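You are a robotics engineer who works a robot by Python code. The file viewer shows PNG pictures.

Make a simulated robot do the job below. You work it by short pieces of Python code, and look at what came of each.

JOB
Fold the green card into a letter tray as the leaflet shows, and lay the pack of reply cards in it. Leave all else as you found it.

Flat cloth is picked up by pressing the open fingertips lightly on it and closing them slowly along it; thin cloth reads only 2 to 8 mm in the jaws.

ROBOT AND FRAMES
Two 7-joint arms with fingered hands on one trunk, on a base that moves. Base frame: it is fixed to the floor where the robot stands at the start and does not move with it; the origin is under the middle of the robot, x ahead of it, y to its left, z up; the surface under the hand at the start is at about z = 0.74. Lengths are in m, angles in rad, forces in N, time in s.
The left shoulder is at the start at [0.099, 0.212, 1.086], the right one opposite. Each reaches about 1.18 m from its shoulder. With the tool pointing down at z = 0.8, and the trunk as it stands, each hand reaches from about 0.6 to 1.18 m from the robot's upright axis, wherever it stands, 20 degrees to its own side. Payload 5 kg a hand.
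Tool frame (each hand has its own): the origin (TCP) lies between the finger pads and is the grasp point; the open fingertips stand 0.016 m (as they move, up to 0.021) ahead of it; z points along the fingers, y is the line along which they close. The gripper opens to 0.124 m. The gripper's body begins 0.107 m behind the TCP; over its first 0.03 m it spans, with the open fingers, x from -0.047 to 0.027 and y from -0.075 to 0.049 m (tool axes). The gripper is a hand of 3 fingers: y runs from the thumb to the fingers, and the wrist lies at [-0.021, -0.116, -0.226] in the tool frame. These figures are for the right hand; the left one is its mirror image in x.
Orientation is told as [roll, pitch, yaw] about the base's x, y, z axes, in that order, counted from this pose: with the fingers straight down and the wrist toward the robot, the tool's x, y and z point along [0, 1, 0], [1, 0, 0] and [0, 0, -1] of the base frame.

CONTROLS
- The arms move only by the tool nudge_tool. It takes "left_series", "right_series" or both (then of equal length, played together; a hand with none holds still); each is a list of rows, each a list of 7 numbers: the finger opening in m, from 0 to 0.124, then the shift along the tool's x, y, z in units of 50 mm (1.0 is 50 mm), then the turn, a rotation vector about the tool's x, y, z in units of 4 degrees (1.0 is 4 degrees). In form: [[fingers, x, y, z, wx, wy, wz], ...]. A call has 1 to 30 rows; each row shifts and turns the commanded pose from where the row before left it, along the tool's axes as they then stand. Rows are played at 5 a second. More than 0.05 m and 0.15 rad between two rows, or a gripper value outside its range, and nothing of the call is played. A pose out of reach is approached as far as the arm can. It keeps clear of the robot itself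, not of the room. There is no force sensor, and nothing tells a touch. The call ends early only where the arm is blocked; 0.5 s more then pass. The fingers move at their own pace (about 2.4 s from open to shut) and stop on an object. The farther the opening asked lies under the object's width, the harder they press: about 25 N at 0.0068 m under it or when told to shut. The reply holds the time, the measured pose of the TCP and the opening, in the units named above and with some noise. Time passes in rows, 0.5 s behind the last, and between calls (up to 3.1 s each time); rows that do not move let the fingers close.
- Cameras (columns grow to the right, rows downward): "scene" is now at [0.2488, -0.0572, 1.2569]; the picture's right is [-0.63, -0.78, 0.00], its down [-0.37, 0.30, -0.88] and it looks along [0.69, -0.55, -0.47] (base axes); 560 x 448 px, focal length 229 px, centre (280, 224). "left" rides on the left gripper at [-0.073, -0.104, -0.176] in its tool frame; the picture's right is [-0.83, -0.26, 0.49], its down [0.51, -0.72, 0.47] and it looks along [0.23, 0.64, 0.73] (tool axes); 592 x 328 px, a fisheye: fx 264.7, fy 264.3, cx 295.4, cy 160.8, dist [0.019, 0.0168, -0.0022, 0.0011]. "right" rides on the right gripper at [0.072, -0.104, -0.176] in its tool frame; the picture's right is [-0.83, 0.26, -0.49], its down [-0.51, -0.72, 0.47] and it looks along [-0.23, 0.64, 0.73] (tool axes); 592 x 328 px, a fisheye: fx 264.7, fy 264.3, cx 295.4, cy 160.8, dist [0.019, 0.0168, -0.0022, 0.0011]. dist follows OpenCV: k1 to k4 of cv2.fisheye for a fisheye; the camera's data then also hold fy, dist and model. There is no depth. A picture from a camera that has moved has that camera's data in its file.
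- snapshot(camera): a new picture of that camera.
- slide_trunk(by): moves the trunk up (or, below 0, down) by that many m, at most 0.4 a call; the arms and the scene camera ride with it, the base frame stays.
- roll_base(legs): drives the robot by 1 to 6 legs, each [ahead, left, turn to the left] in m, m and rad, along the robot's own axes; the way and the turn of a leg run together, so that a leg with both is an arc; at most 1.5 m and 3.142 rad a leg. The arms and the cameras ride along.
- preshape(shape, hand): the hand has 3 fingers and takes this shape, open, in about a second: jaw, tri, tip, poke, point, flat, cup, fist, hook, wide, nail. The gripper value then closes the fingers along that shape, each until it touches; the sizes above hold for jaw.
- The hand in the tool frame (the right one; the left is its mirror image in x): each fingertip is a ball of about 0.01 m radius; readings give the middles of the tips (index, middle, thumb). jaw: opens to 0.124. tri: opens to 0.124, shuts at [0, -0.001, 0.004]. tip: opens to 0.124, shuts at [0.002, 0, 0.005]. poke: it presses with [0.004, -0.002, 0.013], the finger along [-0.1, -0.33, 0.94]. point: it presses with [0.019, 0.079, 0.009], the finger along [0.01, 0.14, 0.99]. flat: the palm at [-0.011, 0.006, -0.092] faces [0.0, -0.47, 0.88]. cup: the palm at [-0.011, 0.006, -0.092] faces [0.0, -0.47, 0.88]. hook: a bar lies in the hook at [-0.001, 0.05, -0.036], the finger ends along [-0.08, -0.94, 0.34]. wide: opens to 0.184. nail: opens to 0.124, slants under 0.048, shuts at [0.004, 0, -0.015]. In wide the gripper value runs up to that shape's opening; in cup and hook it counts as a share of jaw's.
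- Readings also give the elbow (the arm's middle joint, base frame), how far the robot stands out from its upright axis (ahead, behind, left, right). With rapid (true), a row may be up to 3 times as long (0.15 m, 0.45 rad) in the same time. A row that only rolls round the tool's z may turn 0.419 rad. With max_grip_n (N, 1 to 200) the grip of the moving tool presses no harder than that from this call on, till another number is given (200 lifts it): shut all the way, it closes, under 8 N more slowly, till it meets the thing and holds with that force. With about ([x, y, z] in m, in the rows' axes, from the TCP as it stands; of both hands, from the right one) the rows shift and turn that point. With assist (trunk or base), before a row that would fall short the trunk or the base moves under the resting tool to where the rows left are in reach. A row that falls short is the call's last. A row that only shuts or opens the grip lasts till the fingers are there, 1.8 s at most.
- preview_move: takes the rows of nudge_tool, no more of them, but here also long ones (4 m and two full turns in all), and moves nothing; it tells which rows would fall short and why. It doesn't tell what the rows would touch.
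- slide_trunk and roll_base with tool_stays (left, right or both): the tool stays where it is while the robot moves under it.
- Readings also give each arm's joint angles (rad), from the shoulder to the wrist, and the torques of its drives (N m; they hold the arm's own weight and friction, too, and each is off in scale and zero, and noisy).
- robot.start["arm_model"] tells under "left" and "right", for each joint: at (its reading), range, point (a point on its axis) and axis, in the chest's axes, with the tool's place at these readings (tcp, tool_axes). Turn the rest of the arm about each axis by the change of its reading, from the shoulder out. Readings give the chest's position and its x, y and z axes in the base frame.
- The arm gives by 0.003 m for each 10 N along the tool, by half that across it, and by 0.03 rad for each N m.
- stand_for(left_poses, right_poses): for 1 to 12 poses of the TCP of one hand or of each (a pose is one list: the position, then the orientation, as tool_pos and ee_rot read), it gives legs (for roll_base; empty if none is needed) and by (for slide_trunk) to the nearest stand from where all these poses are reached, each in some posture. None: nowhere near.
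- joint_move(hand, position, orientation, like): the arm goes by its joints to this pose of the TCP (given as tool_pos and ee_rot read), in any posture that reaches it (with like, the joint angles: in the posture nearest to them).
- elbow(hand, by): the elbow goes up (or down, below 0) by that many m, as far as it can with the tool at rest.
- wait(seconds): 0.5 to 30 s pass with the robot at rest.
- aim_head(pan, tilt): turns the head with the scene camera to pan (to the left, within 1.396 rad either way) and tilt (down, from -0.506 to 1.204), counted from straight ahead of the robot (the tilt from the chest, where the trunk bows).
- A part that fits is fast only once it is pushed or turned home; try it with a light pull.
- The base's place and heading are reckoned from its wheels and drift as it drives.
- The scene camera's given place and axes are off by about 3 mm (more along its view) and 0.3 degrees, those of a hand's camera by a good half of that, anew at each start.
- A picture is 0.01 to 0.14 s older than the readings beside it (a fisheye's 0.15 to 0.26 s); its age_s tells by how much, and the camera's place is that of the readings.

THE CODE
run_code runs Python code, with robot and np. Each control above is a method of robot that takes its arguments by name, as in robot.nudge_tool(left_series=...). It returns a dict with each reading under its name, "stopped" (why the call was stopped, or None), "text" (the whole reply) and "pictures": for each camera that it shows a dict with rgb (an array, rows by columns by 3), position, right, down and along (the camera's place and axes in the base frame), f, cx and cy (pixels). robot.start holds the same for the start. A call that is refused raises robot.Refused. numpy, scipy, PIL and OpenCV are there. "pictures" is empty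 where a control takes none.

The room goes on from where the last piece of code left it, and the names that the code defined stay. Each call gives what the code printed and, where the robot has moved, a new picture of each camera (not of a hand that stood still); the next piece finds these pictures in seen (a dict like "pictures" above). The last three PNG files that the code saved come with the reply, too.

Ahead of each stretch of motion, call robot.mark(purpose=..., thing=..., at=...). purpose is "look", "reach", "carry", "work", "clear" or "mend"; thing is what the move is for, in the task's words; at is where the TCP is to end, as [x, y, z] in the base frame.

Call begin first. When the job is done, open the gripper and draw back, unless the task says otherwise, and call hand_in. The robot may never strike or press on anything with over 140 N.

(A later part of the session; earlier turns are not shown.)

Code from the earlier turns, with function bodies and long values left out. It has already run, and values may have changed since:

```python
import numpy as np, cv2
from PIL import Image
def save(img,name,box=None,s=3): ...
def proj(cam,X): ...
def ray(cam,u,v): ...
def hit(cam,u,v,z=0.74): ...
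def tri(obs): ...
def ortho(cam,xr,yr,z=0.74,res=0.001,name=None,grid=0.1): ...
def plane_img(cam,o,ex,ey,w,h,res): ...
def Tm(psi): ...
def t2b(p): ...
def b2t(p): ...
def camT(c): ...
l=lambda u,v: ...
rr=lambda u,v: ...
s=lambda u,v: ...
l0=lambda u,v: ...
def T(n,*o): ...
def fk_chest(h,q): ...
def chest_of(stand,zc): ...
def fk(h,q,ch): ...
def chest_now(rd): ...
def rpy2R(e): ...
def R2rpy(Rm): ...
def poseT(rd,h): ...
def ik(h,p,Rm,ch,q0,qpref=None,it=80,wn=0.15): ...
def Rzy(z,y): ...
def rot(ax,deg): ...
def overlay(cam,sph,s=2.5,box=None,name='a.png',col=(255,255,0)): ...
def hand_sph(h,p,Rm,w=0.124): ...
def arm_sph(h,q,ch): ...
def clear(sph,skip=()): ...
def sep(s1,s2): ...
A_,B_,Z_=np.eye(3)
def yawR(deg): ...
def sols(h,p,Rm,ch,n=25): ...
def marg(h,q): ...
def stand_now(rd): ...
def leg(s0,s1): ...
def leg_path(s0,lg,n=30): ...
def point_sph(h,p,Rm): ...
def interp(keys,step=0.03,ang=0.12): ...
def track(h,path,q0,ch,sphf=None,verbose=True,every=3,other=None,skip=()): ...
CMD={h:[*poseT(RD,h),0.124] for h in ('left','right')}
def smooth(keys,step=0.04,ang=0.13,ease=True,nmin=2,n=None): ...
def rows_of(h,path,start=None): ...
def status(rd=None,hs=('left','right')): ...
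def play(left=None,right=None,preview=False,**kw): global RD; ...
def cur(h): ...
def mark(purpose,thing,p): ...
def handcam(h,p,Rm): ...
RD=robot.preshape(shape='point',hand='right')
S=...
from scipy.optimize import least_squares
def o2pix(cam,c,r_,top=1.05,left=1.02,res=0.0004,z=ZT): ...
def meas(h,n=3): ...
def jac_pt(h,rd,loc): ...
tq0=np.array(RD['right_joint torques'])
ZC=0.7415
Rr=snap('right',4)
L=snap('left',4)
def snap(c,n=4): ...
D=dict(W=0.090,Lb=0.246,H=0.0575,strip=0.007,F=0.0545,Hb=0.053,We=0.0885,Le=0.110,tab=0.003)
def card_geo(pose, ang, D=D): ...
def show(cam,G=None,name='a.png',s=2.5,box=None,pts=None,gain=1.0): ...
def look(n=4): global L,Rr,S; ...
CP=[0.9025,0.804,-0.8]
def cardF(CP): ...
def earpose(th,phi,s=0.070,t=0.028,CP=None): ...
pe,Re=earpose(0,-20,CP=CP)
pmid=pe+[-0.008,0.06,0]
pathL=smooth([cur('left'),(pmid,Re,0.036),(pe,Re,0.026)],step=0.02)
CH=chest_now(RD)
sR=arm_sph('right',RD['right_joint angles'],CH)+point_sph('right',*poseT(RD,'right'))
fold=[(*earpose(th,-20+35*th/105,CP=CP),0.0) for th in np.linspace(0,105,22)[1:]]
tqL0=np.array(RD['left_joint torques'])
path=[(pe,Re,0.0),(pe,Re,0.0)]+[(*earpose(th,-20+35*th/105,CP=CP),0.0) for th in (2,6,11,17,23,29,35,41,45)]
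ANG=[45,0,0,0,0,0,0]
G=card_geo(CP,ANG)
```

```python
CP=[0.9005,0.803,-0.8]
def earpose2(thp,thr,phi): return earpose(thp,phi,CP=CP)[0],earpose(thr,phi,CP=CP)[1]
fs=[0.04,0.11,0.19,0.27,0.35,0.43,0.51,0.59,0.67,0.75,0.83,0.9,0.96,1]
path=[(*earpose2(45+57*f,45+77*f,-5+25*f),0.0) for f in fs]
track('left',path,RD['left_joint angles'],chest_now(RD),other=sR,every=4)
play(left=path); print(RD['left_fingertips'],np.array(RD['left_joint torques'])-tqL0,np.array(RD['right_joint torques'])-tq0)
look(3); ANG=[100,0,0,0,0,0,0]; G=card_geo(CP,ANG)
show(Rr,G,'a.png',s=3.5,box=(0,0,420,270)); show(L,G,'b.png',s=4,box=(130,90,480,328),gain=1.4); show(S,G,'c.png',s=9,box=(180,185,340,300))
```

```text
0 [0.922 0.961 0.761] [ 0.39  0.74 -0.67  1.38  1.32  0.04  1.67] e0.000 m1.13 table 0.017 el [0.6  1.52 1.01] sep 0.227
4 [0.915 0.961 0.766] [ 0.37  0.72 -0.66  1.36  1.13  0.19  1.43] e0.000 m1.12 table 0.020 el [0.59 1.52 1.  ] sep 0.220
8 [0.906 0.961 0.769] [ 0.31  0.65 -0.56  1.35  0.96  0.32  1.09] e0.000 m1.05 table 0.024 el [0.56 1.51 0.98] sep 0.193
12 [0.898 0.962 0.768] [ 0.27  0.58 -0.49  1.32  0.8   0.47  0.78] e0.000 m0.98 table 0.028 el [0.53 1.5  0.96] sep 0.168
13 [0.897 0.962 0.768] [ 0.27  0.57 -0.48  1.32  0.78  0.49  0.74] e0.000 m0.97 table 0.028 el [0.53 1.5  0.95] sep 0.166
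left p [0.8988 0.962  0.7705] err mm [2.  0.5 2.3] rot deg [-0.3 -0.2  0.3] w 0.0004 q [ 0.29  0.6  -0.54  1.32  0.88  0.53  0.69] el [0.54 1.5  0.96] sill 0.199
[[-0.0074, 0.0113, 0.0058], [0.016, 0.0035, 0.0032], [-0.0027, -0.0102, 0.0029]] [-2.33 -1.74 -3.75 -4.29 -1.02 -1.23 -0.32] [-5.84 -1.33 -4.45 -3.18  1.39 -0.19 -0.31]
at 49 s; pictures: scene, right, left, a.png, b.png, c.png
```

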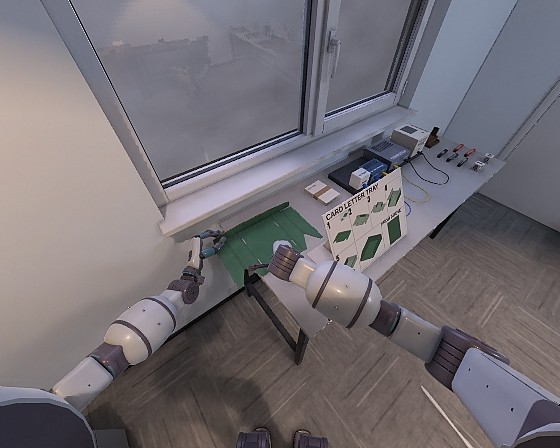

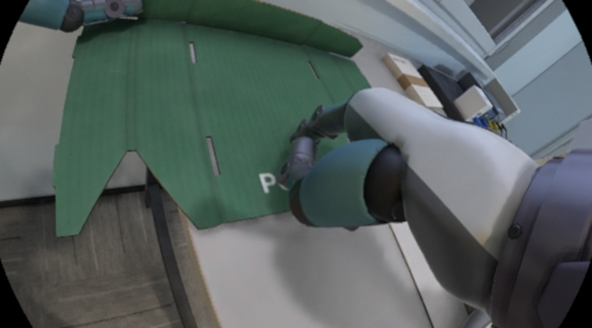

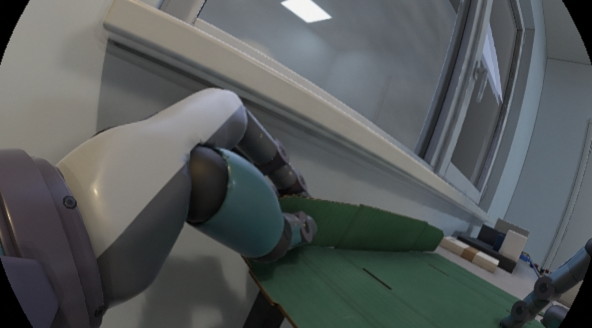

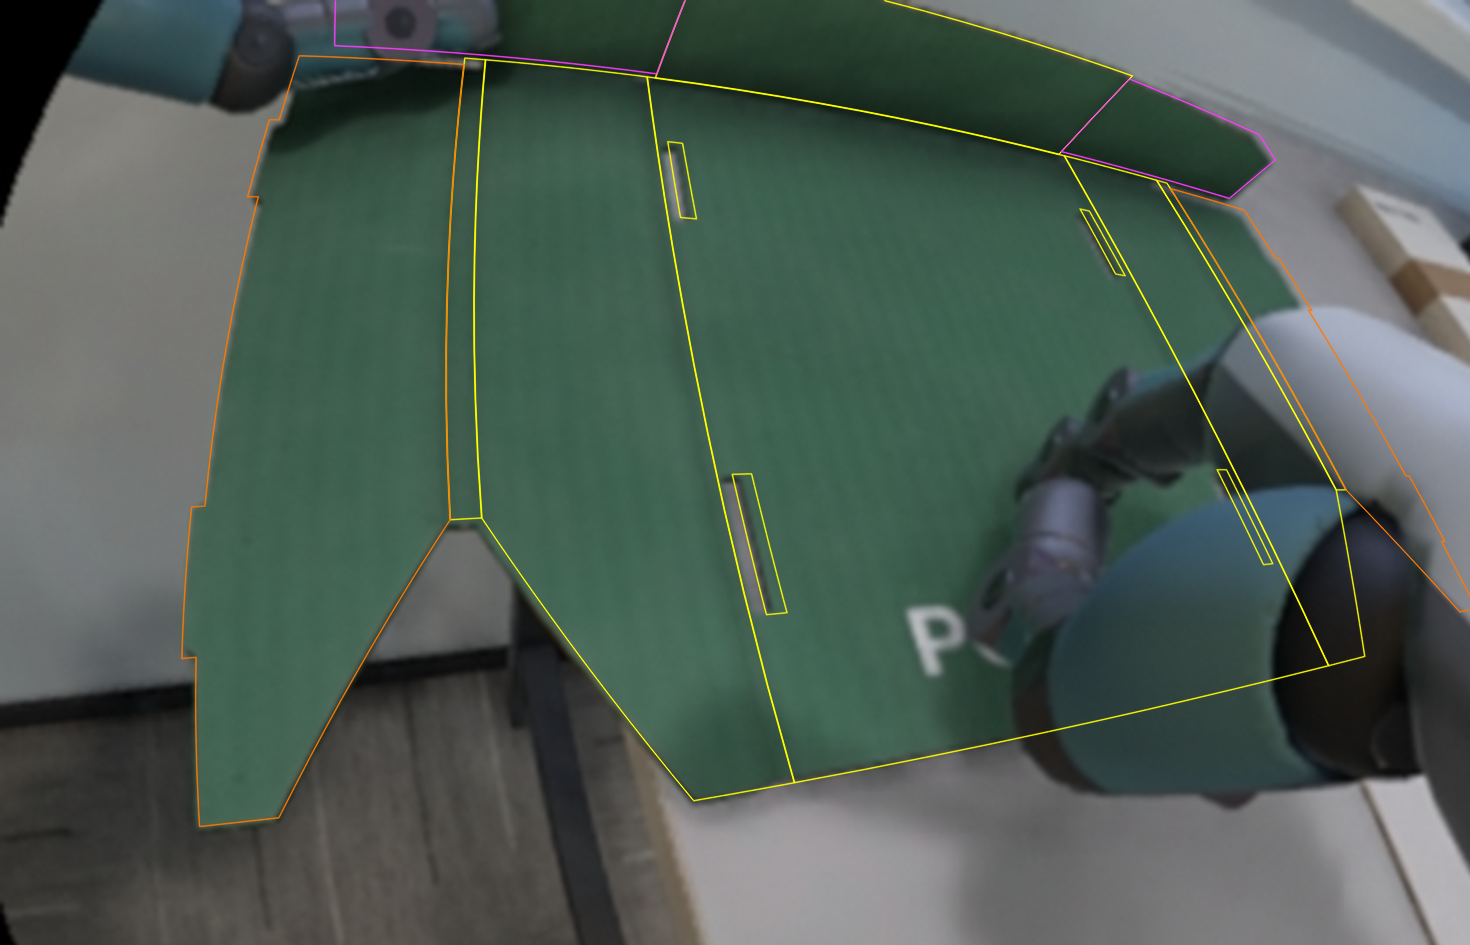

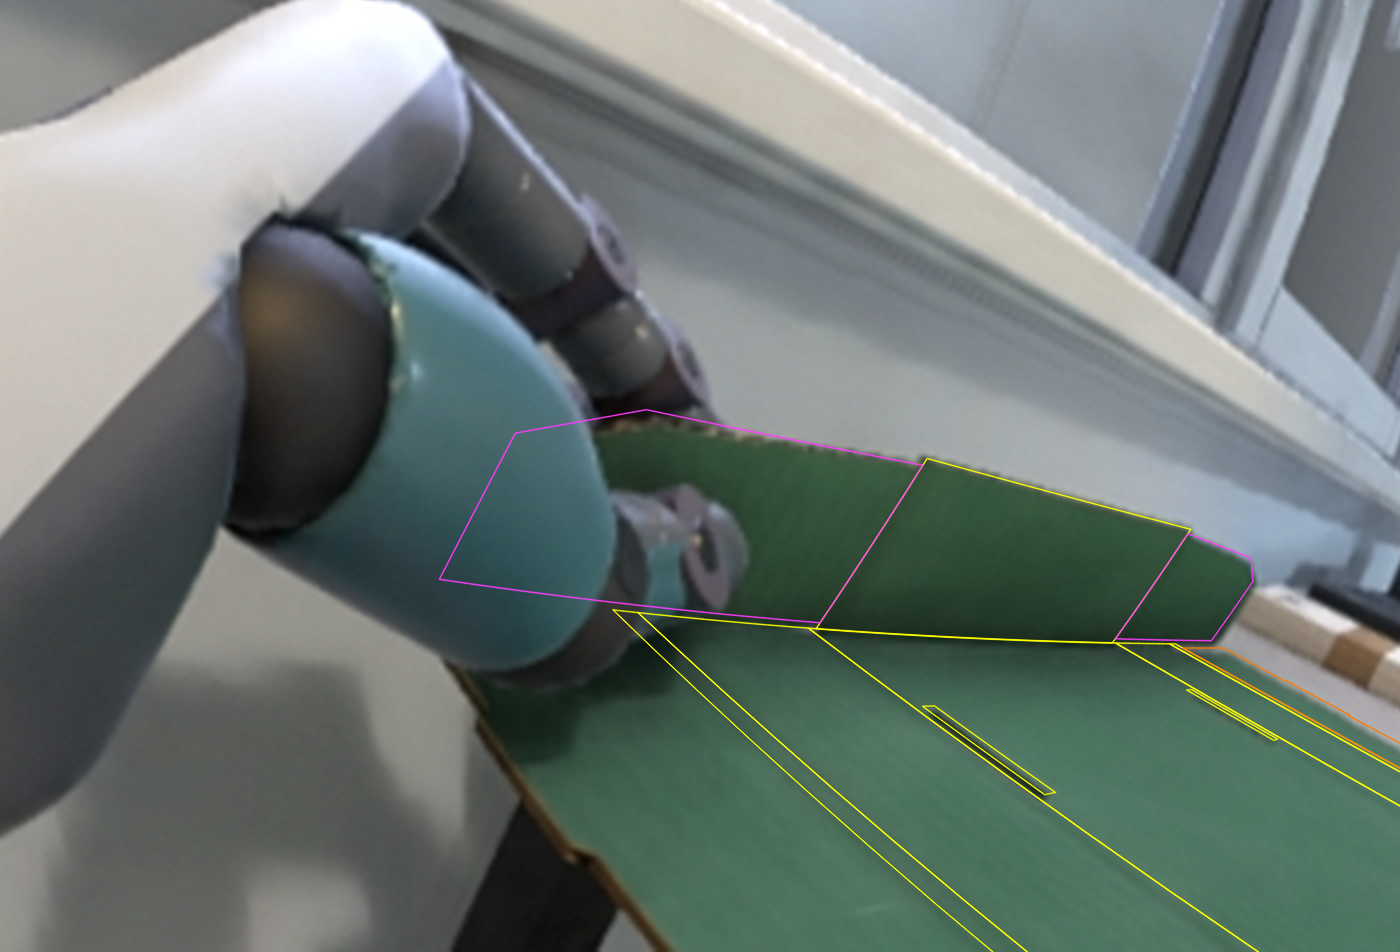

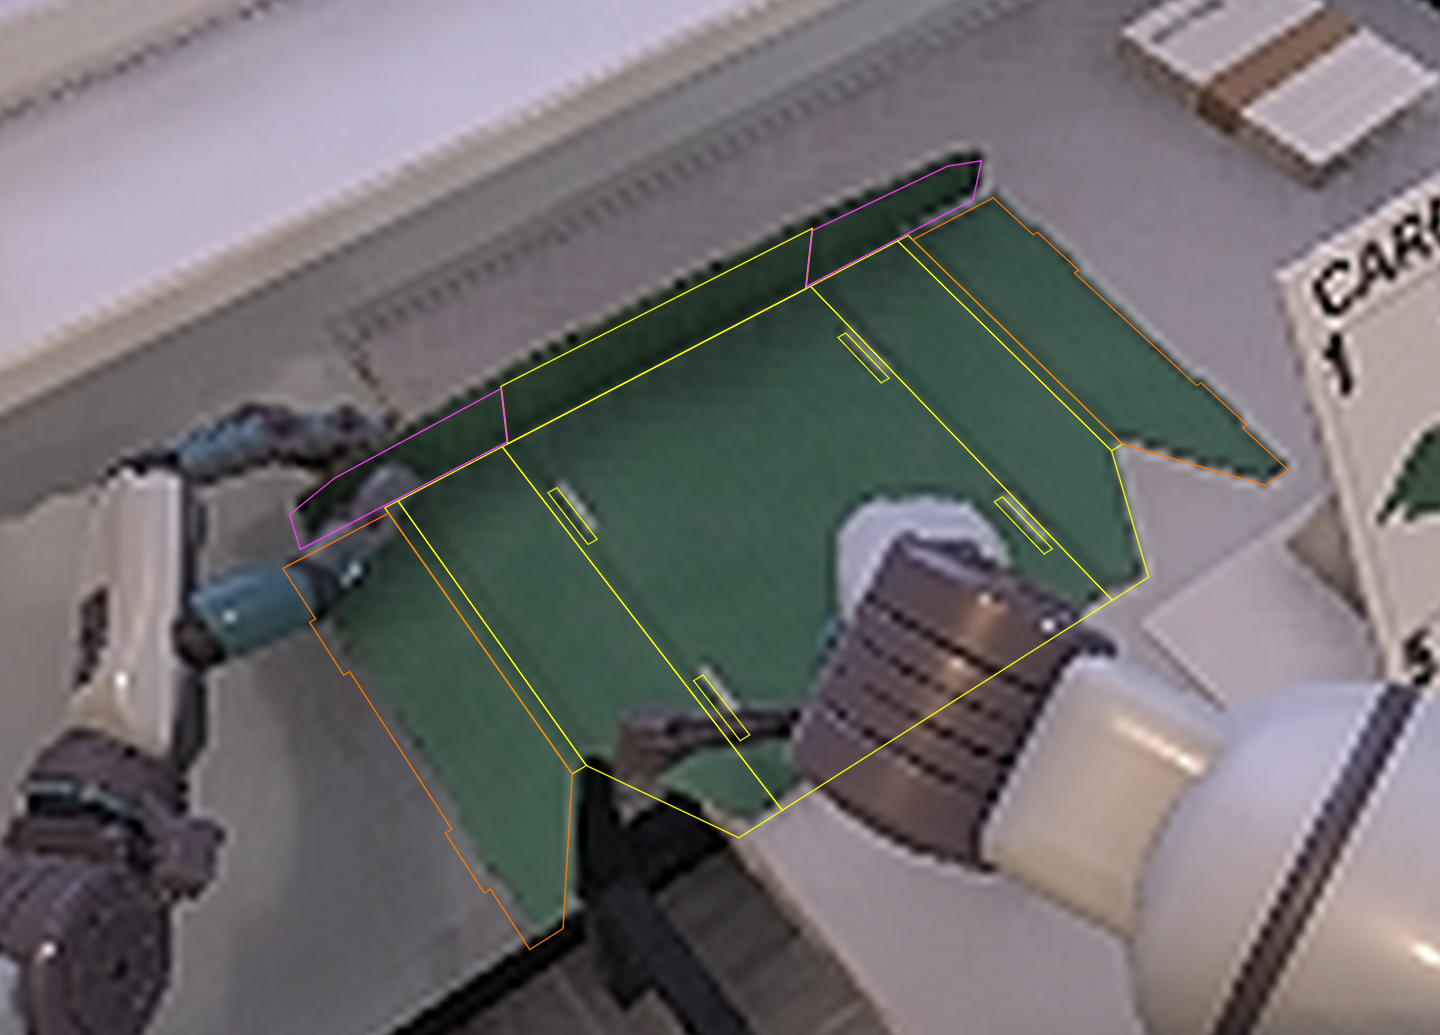

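```python
path=[(*earpose2(102,122,20),0.006),(*earpose2(100,116,21),0.014),(*earpose2(97,108,23),0.024),(*earpose2(94,100,24),0.034),(*earpose2(92,95,25),0.04),(*earpose2(92,95,25),0.04)]
play(left=path); print(RD['left_fingertips'])
look(3); ANG=[90,0,0,0,0,0,0]; G=card_geo(CP,ANG)
show(Rr,G,'a.png',s=3.5,box=(0,0,420,270)); show(L,G,'b.png',s=4,box=(130,90,480,328),gain=1.4)
```

```text
left p [0.9022 0.9624 0.7693] err mm [0.4 0.9 0.5] rot deg [-0.2 -0.2  0. ] w 0.0414 q [ 0.17  0.35 -0.05  1.51  1.01 -0.23  0.54] el [0.45 1.45 0.91] sill 0.192
[[-0.0088, 0.0298, 0.0053], [0.0158, 0.0294, 0.0052], [0.0005, -0.0316, 0.0032]]
at 52 s; pictures: scene, left, a.png, b.png
```

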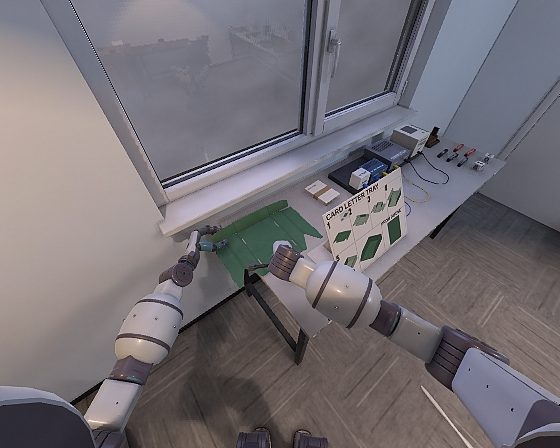

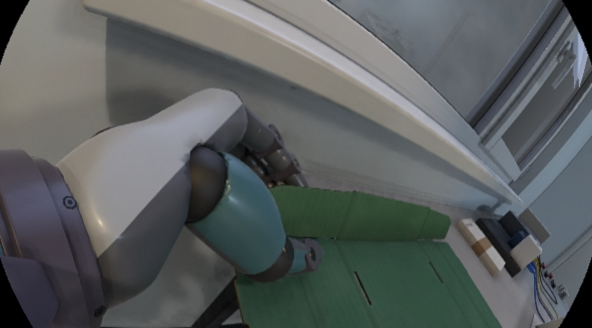

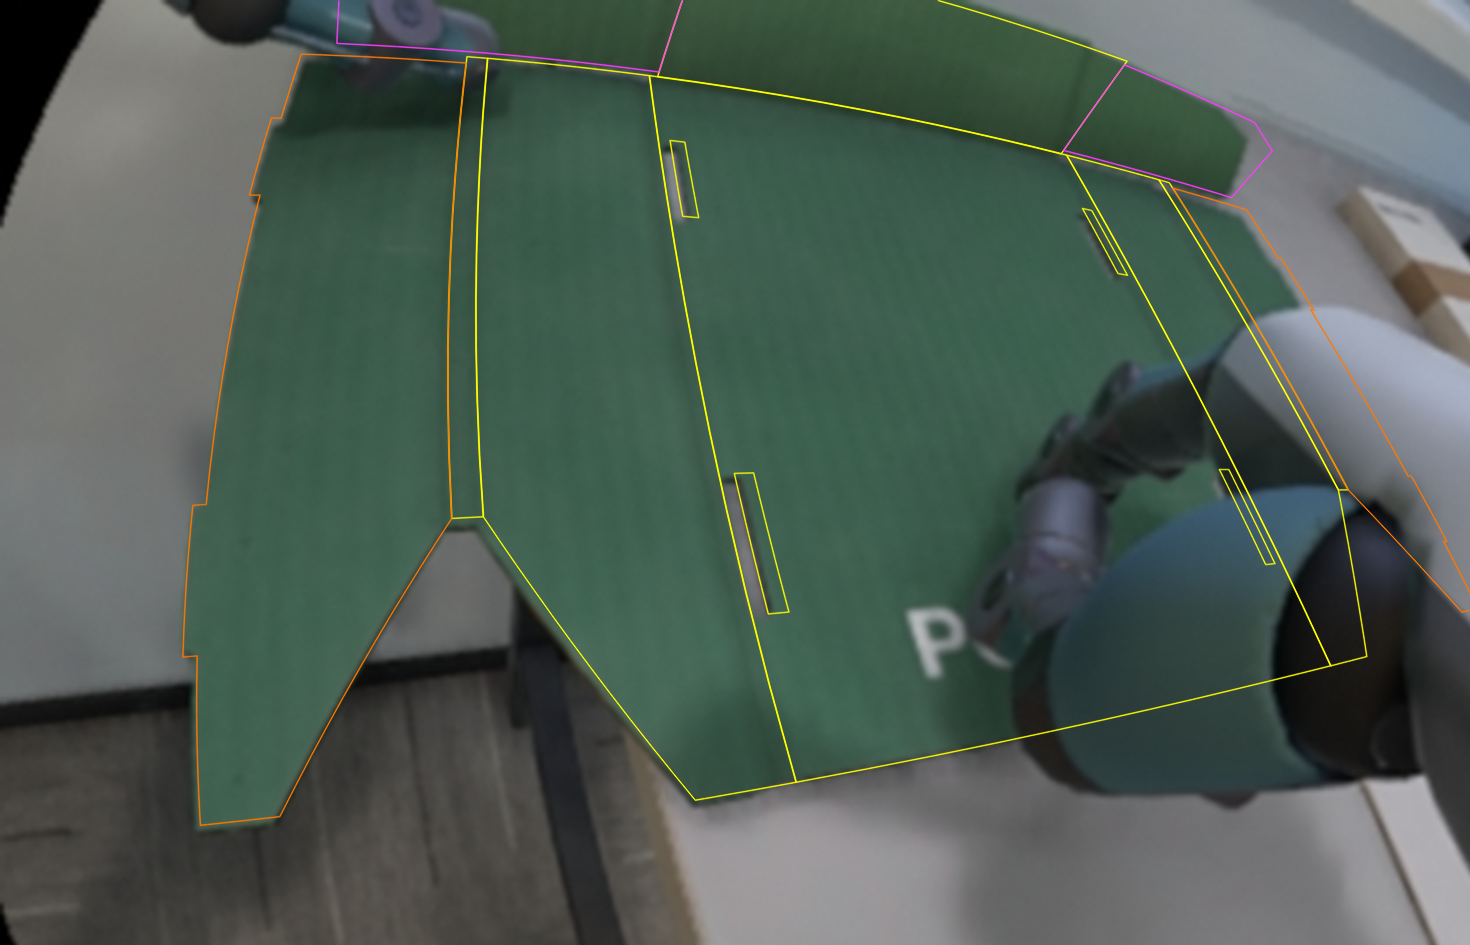

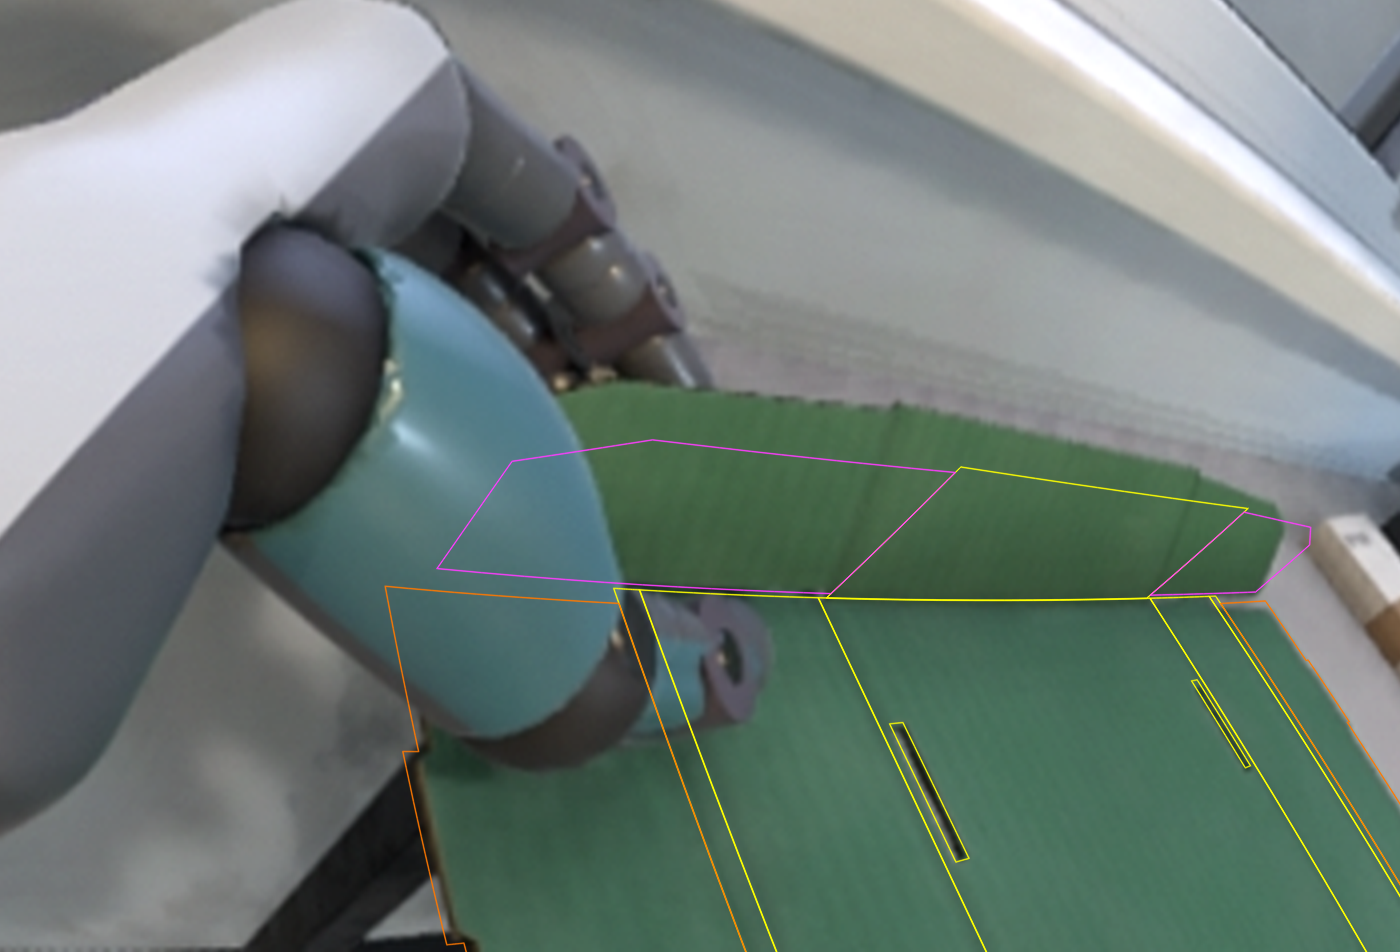

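```python
def px(u,v,s,box): return np.array([u/s+box[0]-.5,v/s+box[1]-.5])
def fit(obs,free,CP0,ANG0,prior=None):
    # obs: (cam,panel,idx,uv); free: indices into [a,b,yaw, 7 angles]
    x0=np.r_[CP0[:3],ANG0].astype(float); sc=np.array([.001,.001,.3]+[1]*7)
    def res(y):
        x=x0.copy(); x[free]+=y*sc[free]; G=card_geo(x[:3],x[3:])
        return np.r_[np.concatenate([proj(c,G[k][i])-uv for c,k,i,uv in obs]),0.01*y]
    o=least_squares(res,np.zeros(len(free))); x=x0.copy(); x[free]+=o.x*sc[free]
    print('pose',x[:3],'ang',np.round(x[3:],1),'res',np.round(o.fun[:-len(free)],1)); return list(x[:3]),list(x[3:])
bL=(130,90); bR=(0,0)
fit([(L,'back',1,px(897,403,4,bL)),(L,'back',2,px(1199,468,4,bL)),(Rr,'back',2,px(1090,40,3.5,bR))],[3],CP,ANG)
fit([(L,'earL',3,px(622,381,4,bL))],[4],CP,[61,0,0,0,0,0,0])
def tips(h,rd=None):
    rd=RD if rd is None else rd; p_,R_=poseT(rd,h); return p_+np.array(rd[h+'_fingertips'])@R_.T
o,Rz=cardF(CP); tl=(tips('left')-o)@Rz; print(tl,np.degrees(np.arctan2(tl[:,2],tl[:,0])+np.arcsin(0.0107/np.hypot(tl[:,0],tl[:,2]))))
```

```text
pose [ 0.9005  0.803  -0.8   ] ang [61.  0.  0.  0.  0.  0.  0.] res [-0.5  0.8 -0.7 -0.1  1.3 -0.1]
pose [ 0.9005  0.803  -0.8   ] ang [61.   4.6  0.   0.   0.   0.   0. ] res [-0.4  0.6]
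[[ 0.0286  0.1509  0.0369]
 [ 0.0302  0.1613  0.0147]
 [-0.0319  0.1567  0.0239]] [ 65.4814  44.5167 158.7577]
at 52 s; pictures: none, as the robot has not moved
```

```python
CP=[0.9005,0.8035,-0.8]
def C2T(v): o,Rz=cardF(CP); return o+Rz@np.array(v,float)
def Rc(Rm): return cardF(CP)[1]@Rm
def Rphi(phi,roll=0): return Rc(rot(B_,-roll)@Rzy([0,-np.cos(np.radians(phi)),-np.sin(np.radians(phi))],A_))
def tipoff(w,which='index',h='left'):
    sx=1 if h=='right' else -1
    return {'index':np.array([0.009*sx,w/2+0.0095,0.005]),'middle':np.array([-0.016*sx,w/2+0.0095,0.005]),'thumb':np.array([0,-w/2-0.0108,0.003]),'fingers':np.array([-0.0035*sx,w/2+0.0095,0.005])}[which]
def at(v,Rm,w,which='index',h='left'): return (C2T(v)-Rm@tipoff(w,which,h),Rm,w)
k1=at([0.047,0.13,0.034],Rphi(36),0.07); k2=at([0.048,0.045,0.030],Rphi(52),0.075)
pathL=smooth([cur('left'),k1,k2],step=0.025)
def arc_back(th,r=0.040): 
    t=np.radians(th); return np.array([r*np.cos(t)+0.0107*np.sin(t),0.045,r*np.sin(t)-0.0107*np.cos(t)])
push=[at(arc_back(th),Rphi(52),0.075) for th in range(60,146,12)]
sR=arm_sph('right',RD['right_joint angles'],chest_now(RD))+point_sph('right',*poseT(RD,'right'))
track('left',pathL+push,RD['left_joint angles'],chest_now(RD),other=sR,every=2,skip=('table',))
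play(left=pathL+push,preview=True)
mark("work","green card's back wall (overbend the crease)",push[-1][0])
play(left=pathL)
look(3); ANG=[50,0,0,0,0,0,0]; G=card_geo(CP,ANG)
show(Rr,G,'a.png',s=3.5,box=(0,0,420,270)); show(L,G,'b.png',s=4,box=(130,90,480,328),gain=1.4)
```

```text
0 [0.902 0.961 0.769] [ 0.17  0.32 -0.01  1.52  0.95 -0.28  0.56] e0.000 m0.72 sill 0.030 el [0.44 1.45 0.91] sep 0.163
2 [0.904 0.954 0.77 ] [ 0.19  0.22  0.08  1.56  0.73 -0.47  0.63] e0.000 m0.62 sill 0.022 el [0.42 1.41 0.9 ] sep 0.157
4 [0.905 0.923 0.77 ] [ 0.27  0.11  0.13  1.59  0.4  -0.7   0.73] e0.000 m0.51 sill 0.014 el [0.42 1.34 0.89] sep 0.117
6 [0.903 0.882 0.77 ] [ 0.35  0.04  0.11  1.56  0.18 -0.8   0.77] e0.000 m0.44 sill 0.013 el [0.42 1.29 0.9 ] sep 0.063
8 [0.902 0.859 0.769] [ 0.39  0.    0.09  1.53  0.08 -0.84  0.79] e0.000 m0.40 sill 0.014 el [0.43 1.27 0.9 ] sep 0.036
10 [0.877 0.859 0.774] [ 0.35 -0.02  0.08  1.6   0.05 -0.86  0.8 ] e0.000 m0.38 sill 0.029 el [0.4  1.27 0.9 ] sep 0.024
12 [0.861 0.859 0.78 ] [ 0.32 -0.04  0.08  1.64  0.03 -0.88  0.81] e0.000 m0.36 sill 0.042 el [0.39 1.27 0.89] sep 0.018
14 [0.844 0.859 0.779] [ 0.3  -0.06  0.07  1.67  0.01 -0.88  0.81] e0.000 m0.34 sill 0.059 el [0.37 1.27 0.89] sep 0.014
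16 [0.828 0.86  0.771] [ 0.27 -0.07  0.06  1.69 -0.   -0.87  0.82] e0.000 m0.33 sill 0.076 el [0.36 1.28 0.89] sep 0.013
17 rows; every row is in reach
left fingertips at the last pose, as now bent (base frame): [[1.188, -0.218, 0.773], [1.203, -0.206, 0.757], [1.16, -0.163, 0.769]]
left p [0.9036 0.8576 0.7708] err mm [ 1.3 -1.   1.6] rot deg [-0.5 -0.7  0.2] w 0.0743 q [ 0.39  0.22 -0.16  1.53  0.08 -0.81  1.12] el [0.49 1.34 0.91] table 0.176
at 54 s; pictures: scene, right, left, a.png, b.png
```

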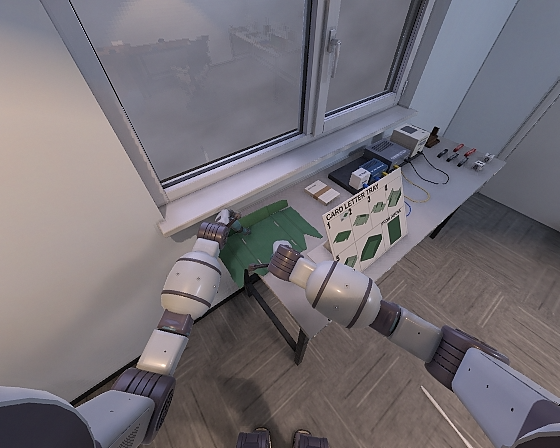

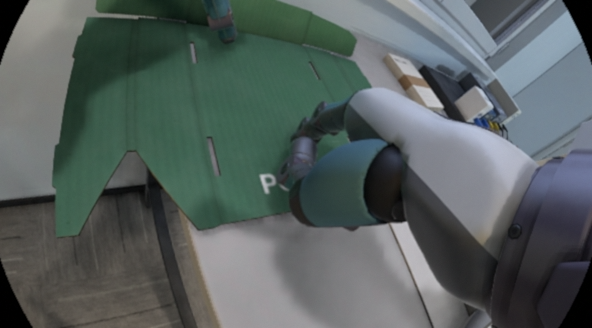

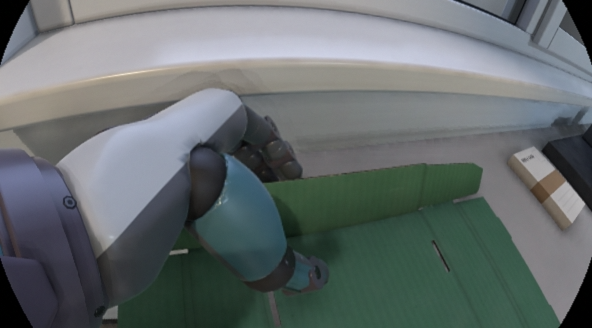

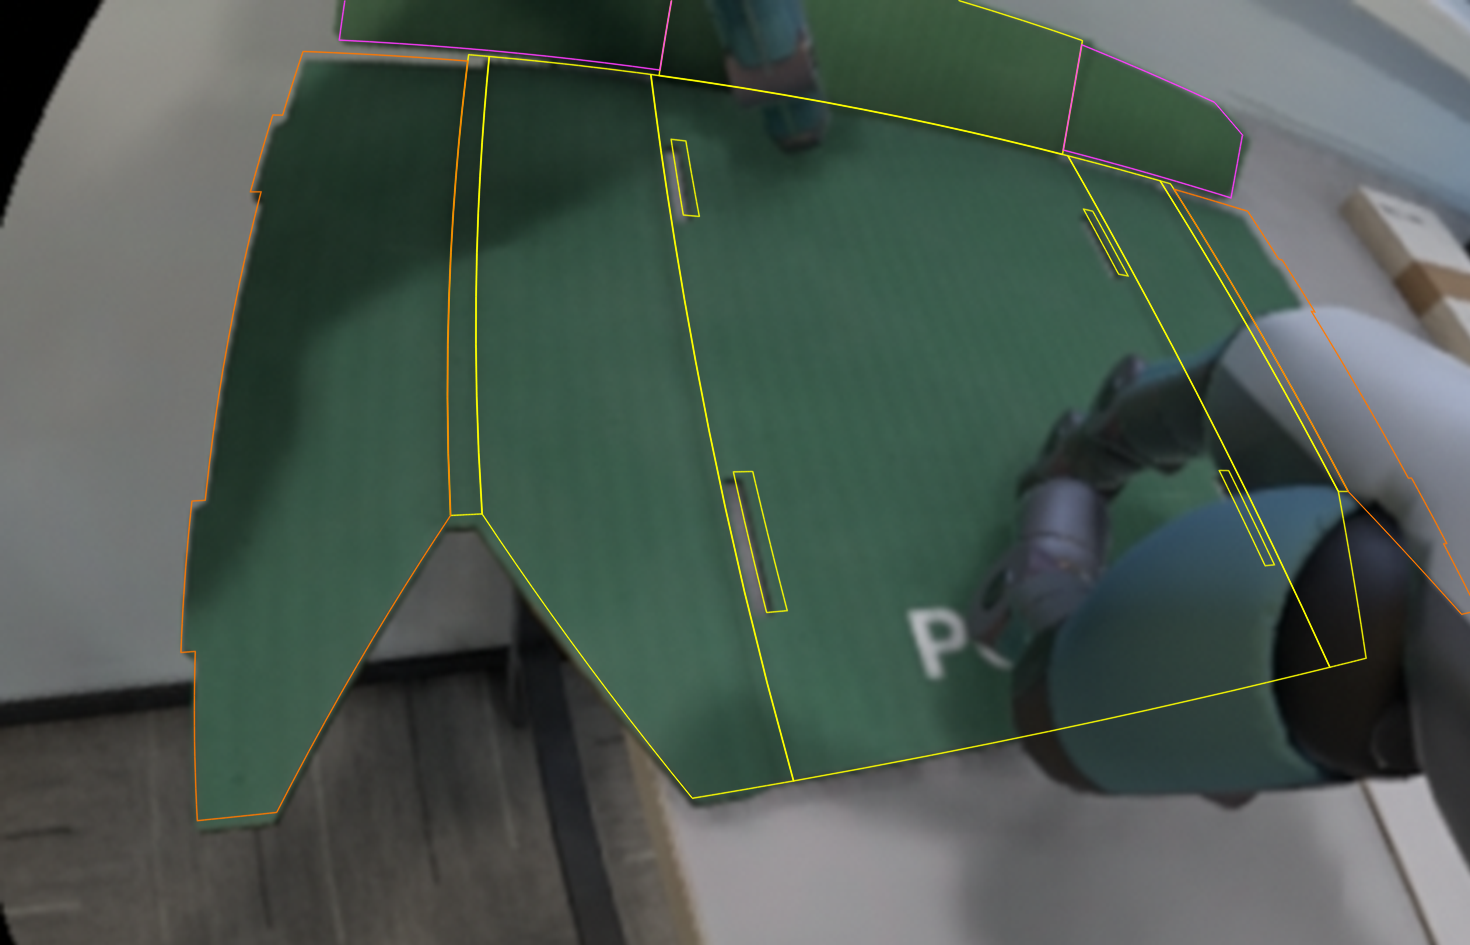

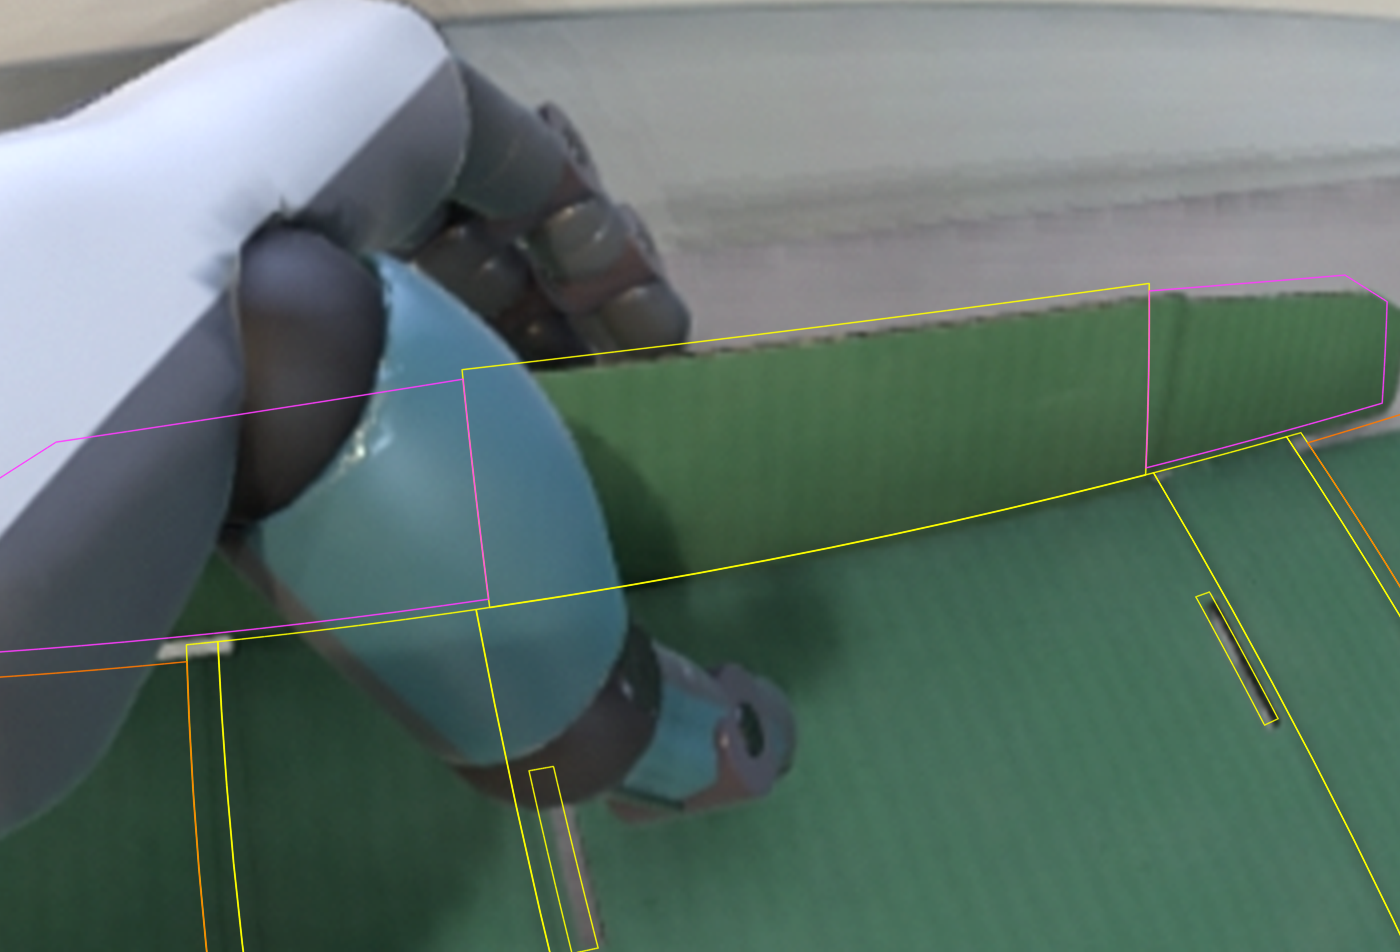

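```python
sR=arm_sph('right',RD['right_joint angles'],chest_now(RD))+point_sph('right',*poseT(RD,'right'))
def arc_back(th,r=0.040,b=0.055): 
    t=np.radians(th); return np.array([r*np.cos(t)+0.0107*np.sin(t),b,r*np.sin(t)-0.0107*np.cos(t)])
push=[at(arc_back(th),Rphi(52-8*f),0.075) for th,f in zip((50,60,74,88,102,115,126,134,138),np.linspace(0.1,1,9))]
track('left',push,RD['left_joint angles'],chest_now(RD),other=sR,every=2,skip=('table',))
play(left=push); print(RD['left_fingertips'],np.array(RD['right_joint torques'])-tq0)
look(3); ANG=[138,0,0,0,0,0,0]; G=card_geo(CP,ANG)
show(Rr,G,'a.png',s=3.5,box=(0,0,420,270)); show(L,G,'b.png',s=3.5,box=(130,60,540,328),gain=1.4)
```

```text
0 [0.888 0.869 0.763] [ 0.36  0.22 -0.15  1.57  0.1  -0.8   1.12] e0.000 m0.62 sill 0.029 el [0.47 1.35 0.91] sep 0.069
2 [0.876 0.869 0.774] [ 0.33  0.22 -0.15  1.61  0.1  -0.8   1.13] e0.000 m0.62 sill 0.031 el [0.46 1.36 0.9 ] sep 0.067
4 [0.857 0.869 0.78 ] [ 0.29  0.21 -0.14  1.66  0.1  -0.79  1.14] e0.000 m0.61 sill 0.046 el [0.45 1.37 0.9 ] sep 0.065
6 [0.84  0.869 0.777] [ 0.26  0.19 -0.14  1.68  0.09 -0.76  1.15] e0.000 m0.59 sill 0.064 el [0.43 1.37 0.89] sep 0.058
8 [0.832 0.869 0.773] [ 0.24  0.19 -0.14  1.68  0.1  -0.72  1.16] e0.000 m0.59 sill 0.073 el [0.42 1.38 0.89] sep 0.054
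left p [0.8377 0.8718 0.7749] err mm [5.9 2.4 2.4] rot deg [ 0.  -1.1  0.3] w 0.0761 q [ 0.24  0.23 -0.18  1.68  0.07 -0.7   1.23] el [0.44 1.39 0.9 ] table 0.187
[[-0.0093, 0.0451, 0.0052], [0.0149, 0.053, 0.0047], [0.0013, -0.0486, 0.0029]] [-6.59 -0.92 -4.16 -2.64  1.09  0.   -0.21]
at 56 s; pictures: scene, left, a.png, b.png
```

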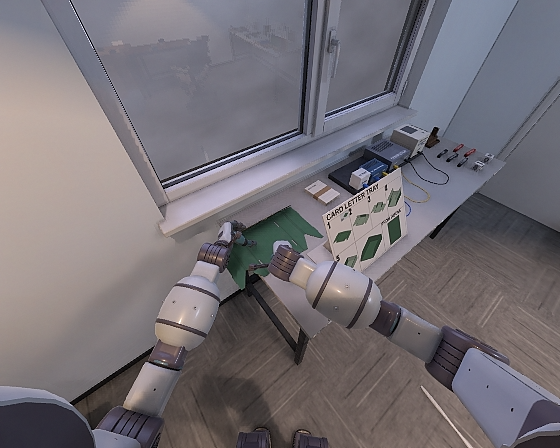

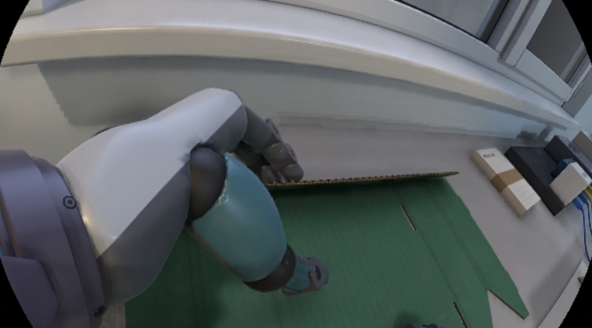

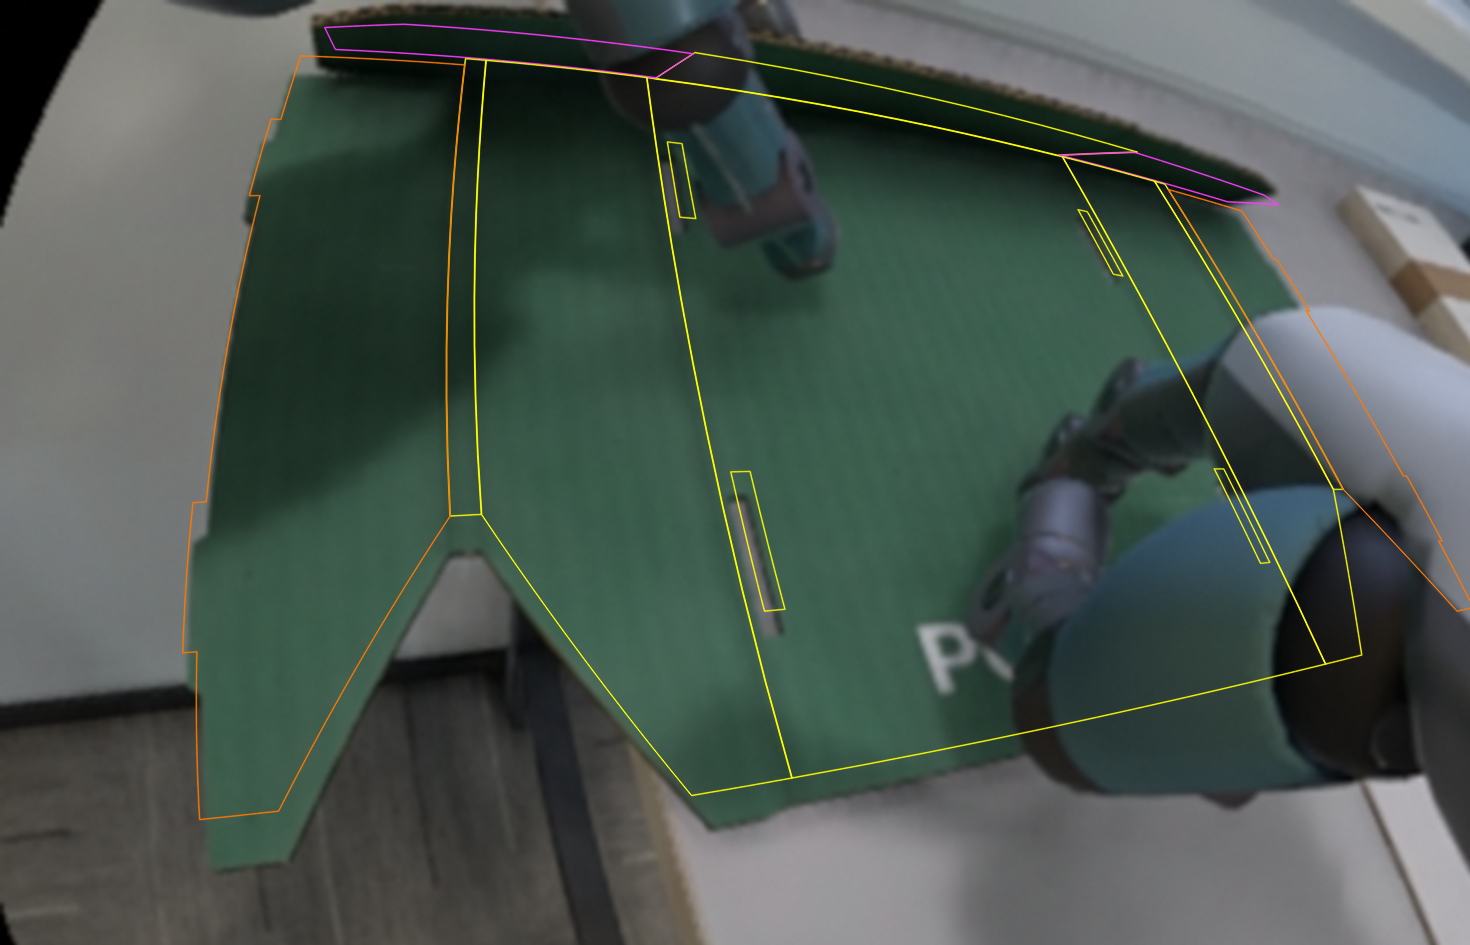

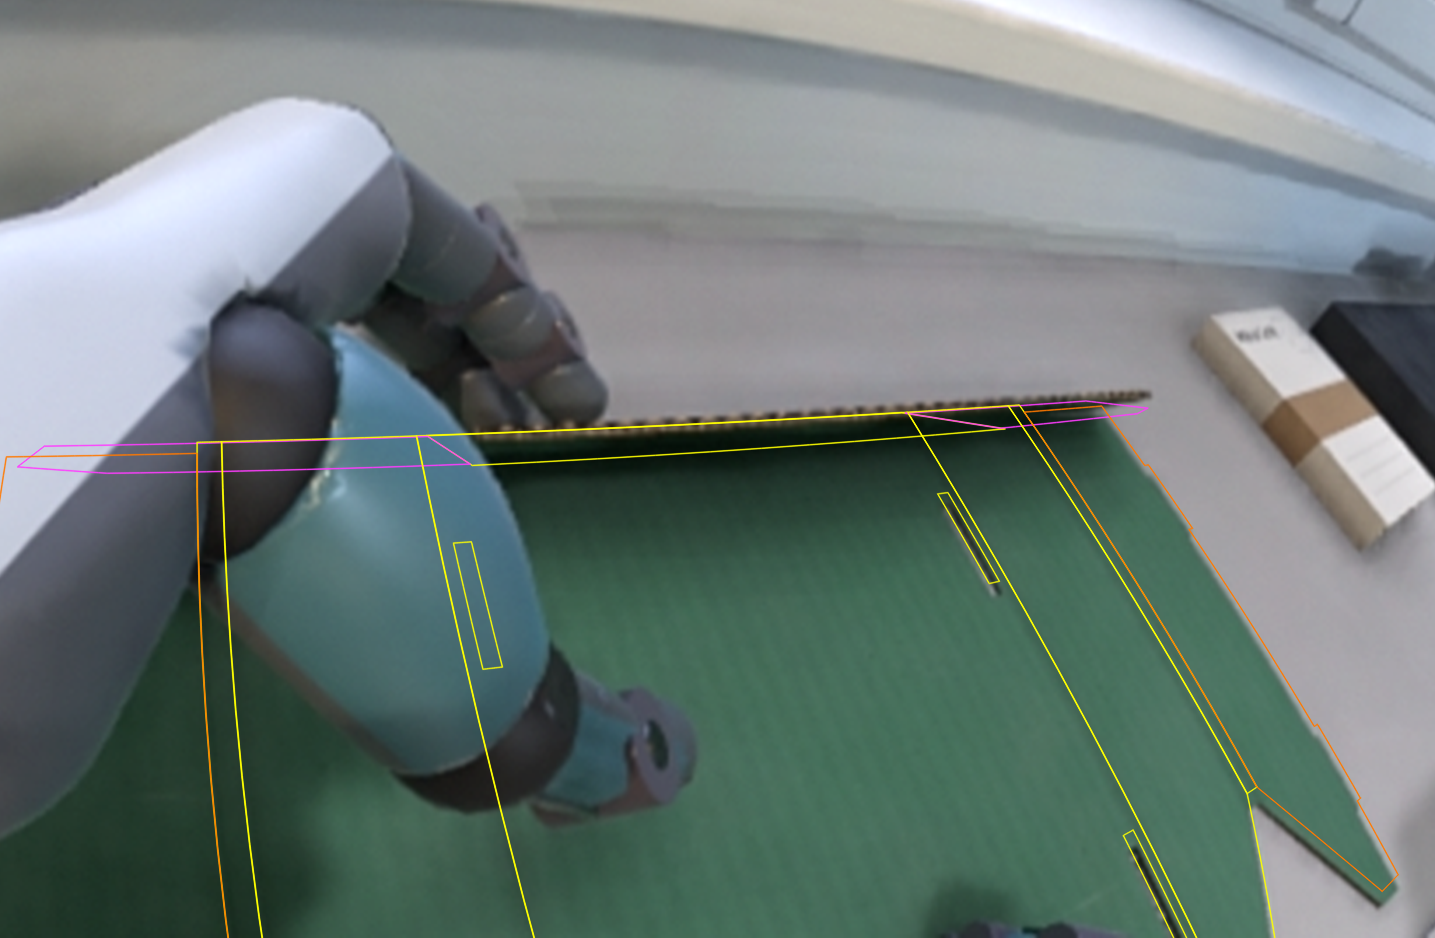

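```python
D['slot']=1
bL=(130,60)
def card_geo_wrap(f):
    def g(pose,ang,D=D):
        G=f(pose,ang,D); Rz=Tm(np.radians(pose[2]))
        for k in list(G):
            if k.startswith('slot'): G[k]=G[k]+Rz@np.array([0,0.002 if 'L' in k else -0.002,0])
            if k.startswith('slot'): G[k+'c']=np.array([(G[k][0]+G[k][1])/2,(G[k][2]+G[k][3])/2])
        return G
    return g
card_geo=card_geo_wrap(card_geo)
obs=[(Rr,'slotL1c',0,px(737,496,3.5,bR)),(Rr,'slotL1c',1,px(774,636,3.5,bR)),(Rr,'wallL',3,px(711,829,3.5,bR)),(Rr,'wallL',2,px(484,552,3.5,bR)),(Rr,'slotR0c',1,px(1116,279,3.5,bR)),
     (L,'slotR0c',1,px(996,595,3.5,bL)),(L,'slotR1c',0,px(1133,847,3.5,bL)),(L,'wallR',2,px(1250,798,3.5,bL)),(L,'earR',2,px(1148,395,3.5,bL)),(Rr,'earR',2,px(1274,190,3.5,bR)),(Rr,'earL',2,px(313,20,3.5,bR))]
CP,ANG=fit(obs,[0,1,2,3],CP,[115,0,0,0,0,0,0])
o,Rz=cardF(CP); print((tips('left')-o)@Rz,(tips('right')-o)@Rz)
print(RD['left_joint torques'],jac_pt('left',RD,tipoff(0.075,'middle')).T)
```

```text
pose [0.895  0.8074 0.4002] ang [126.9   0.    0.    0.    0.    0.    0. ] res [-0.   0.2  0.5  1.  -1.2  0.7 -0.2 -1.1  1.4  0.7  0.7 -1.1  1.  -1.7 -0.1  0.4 -1.1 -0.4  0.5  0.3 -0.7  0.1]
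[[-0.012   0.0538  0.0381]
 [-0.0035  0.0709  0.0212]
 [-0.1054  0.0643  0.0302]] [[-0.1782 -0.0006  0.0083]
 [-0.265   0.032   0.0757]
 [-0.2056  0.0298  0.0397]]
[8.98, 6.29, 0.04, 7.53, 2.18, -0.43, -0.89] [[ 0.4622  0.4084  0.5426 -0.0324 -0.1377  0.0683  0.0041]
 [-0.3851  0.4896  0.4342 -0.2055 -0.1141 -0.1426 -0.0037]
 [ 0.7304 -0.0018  0.1664  0.661  -0.0202  0.2336  0.0085]]
at 56 s; pictures: none, as the robot has not moved
```

```python
Rp=CMD['left'][1]
pr=[at([-0.018,0.07,0.028],Rp,0.075,'middle'),at([-0.0225,0.07,0.033],Rp,0.075,'middle'),at([-0.0245,0.07,0.032],Rp,0.075,'middle')]
play(left=pr)
look(2); o,Rz=cardF(CP); print((tips('left')-o)@Rz)
show(L,card_geo(CP,[138,0,0,0,0,0,0]),'a.png',s=3.5,box=(130,60,540,328),gain=1.4)
k1=at([0.0,0.08,0.036],Rp,0.08,'middle'); k2=at([0.026,0.115,0.028],Rphi(44),0.088,'middle'); k3=at([0.028,0.165,0.022],Rphi(42),0.095,'middle')
mark("reach","green card's left ear",k3[0])
play(left=smooth([cur('left'),k1,k2,k3],step=0.025))
look(3); G=card_geo(CP,[90,0,0,0,0,0,0])
show(Rr,G,'b.png',s=3.5,box=(0,0,420,270)); show(L,G,'c.png',s=3.5,box=(130,60,540,328),gain=1.4)
```

```text
left p [0.826  0.8704 0.789 ] err mm [3.1 0.  1.2] rot deg [-0.1 -0.5  0.2] w 0.0719 q [ 0.23  0.22 -0.18  1.73  0.07 -0.74  1.23] el [0.43 1.39 0.9 ] table 0.195
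[[-0.0212  0.0528  0.0515]
 [-0.024   0.0702  0.0337]
 [-0.1171  0.0631  0.0449]]
left p [0.8661 0.9648 0.7777] err mm [ 1.2 -0.4 -0.3] rot deg [0.2 0.1 0.1] w 0.0951 q [ 0.14  0.38 -0.1   1.74  0.26 -0.64  1.21] el [0.45 1.47 0.91] sill 0.218
at 59 s; pictures: scene, right, left, a.png, b.png, c.png
```

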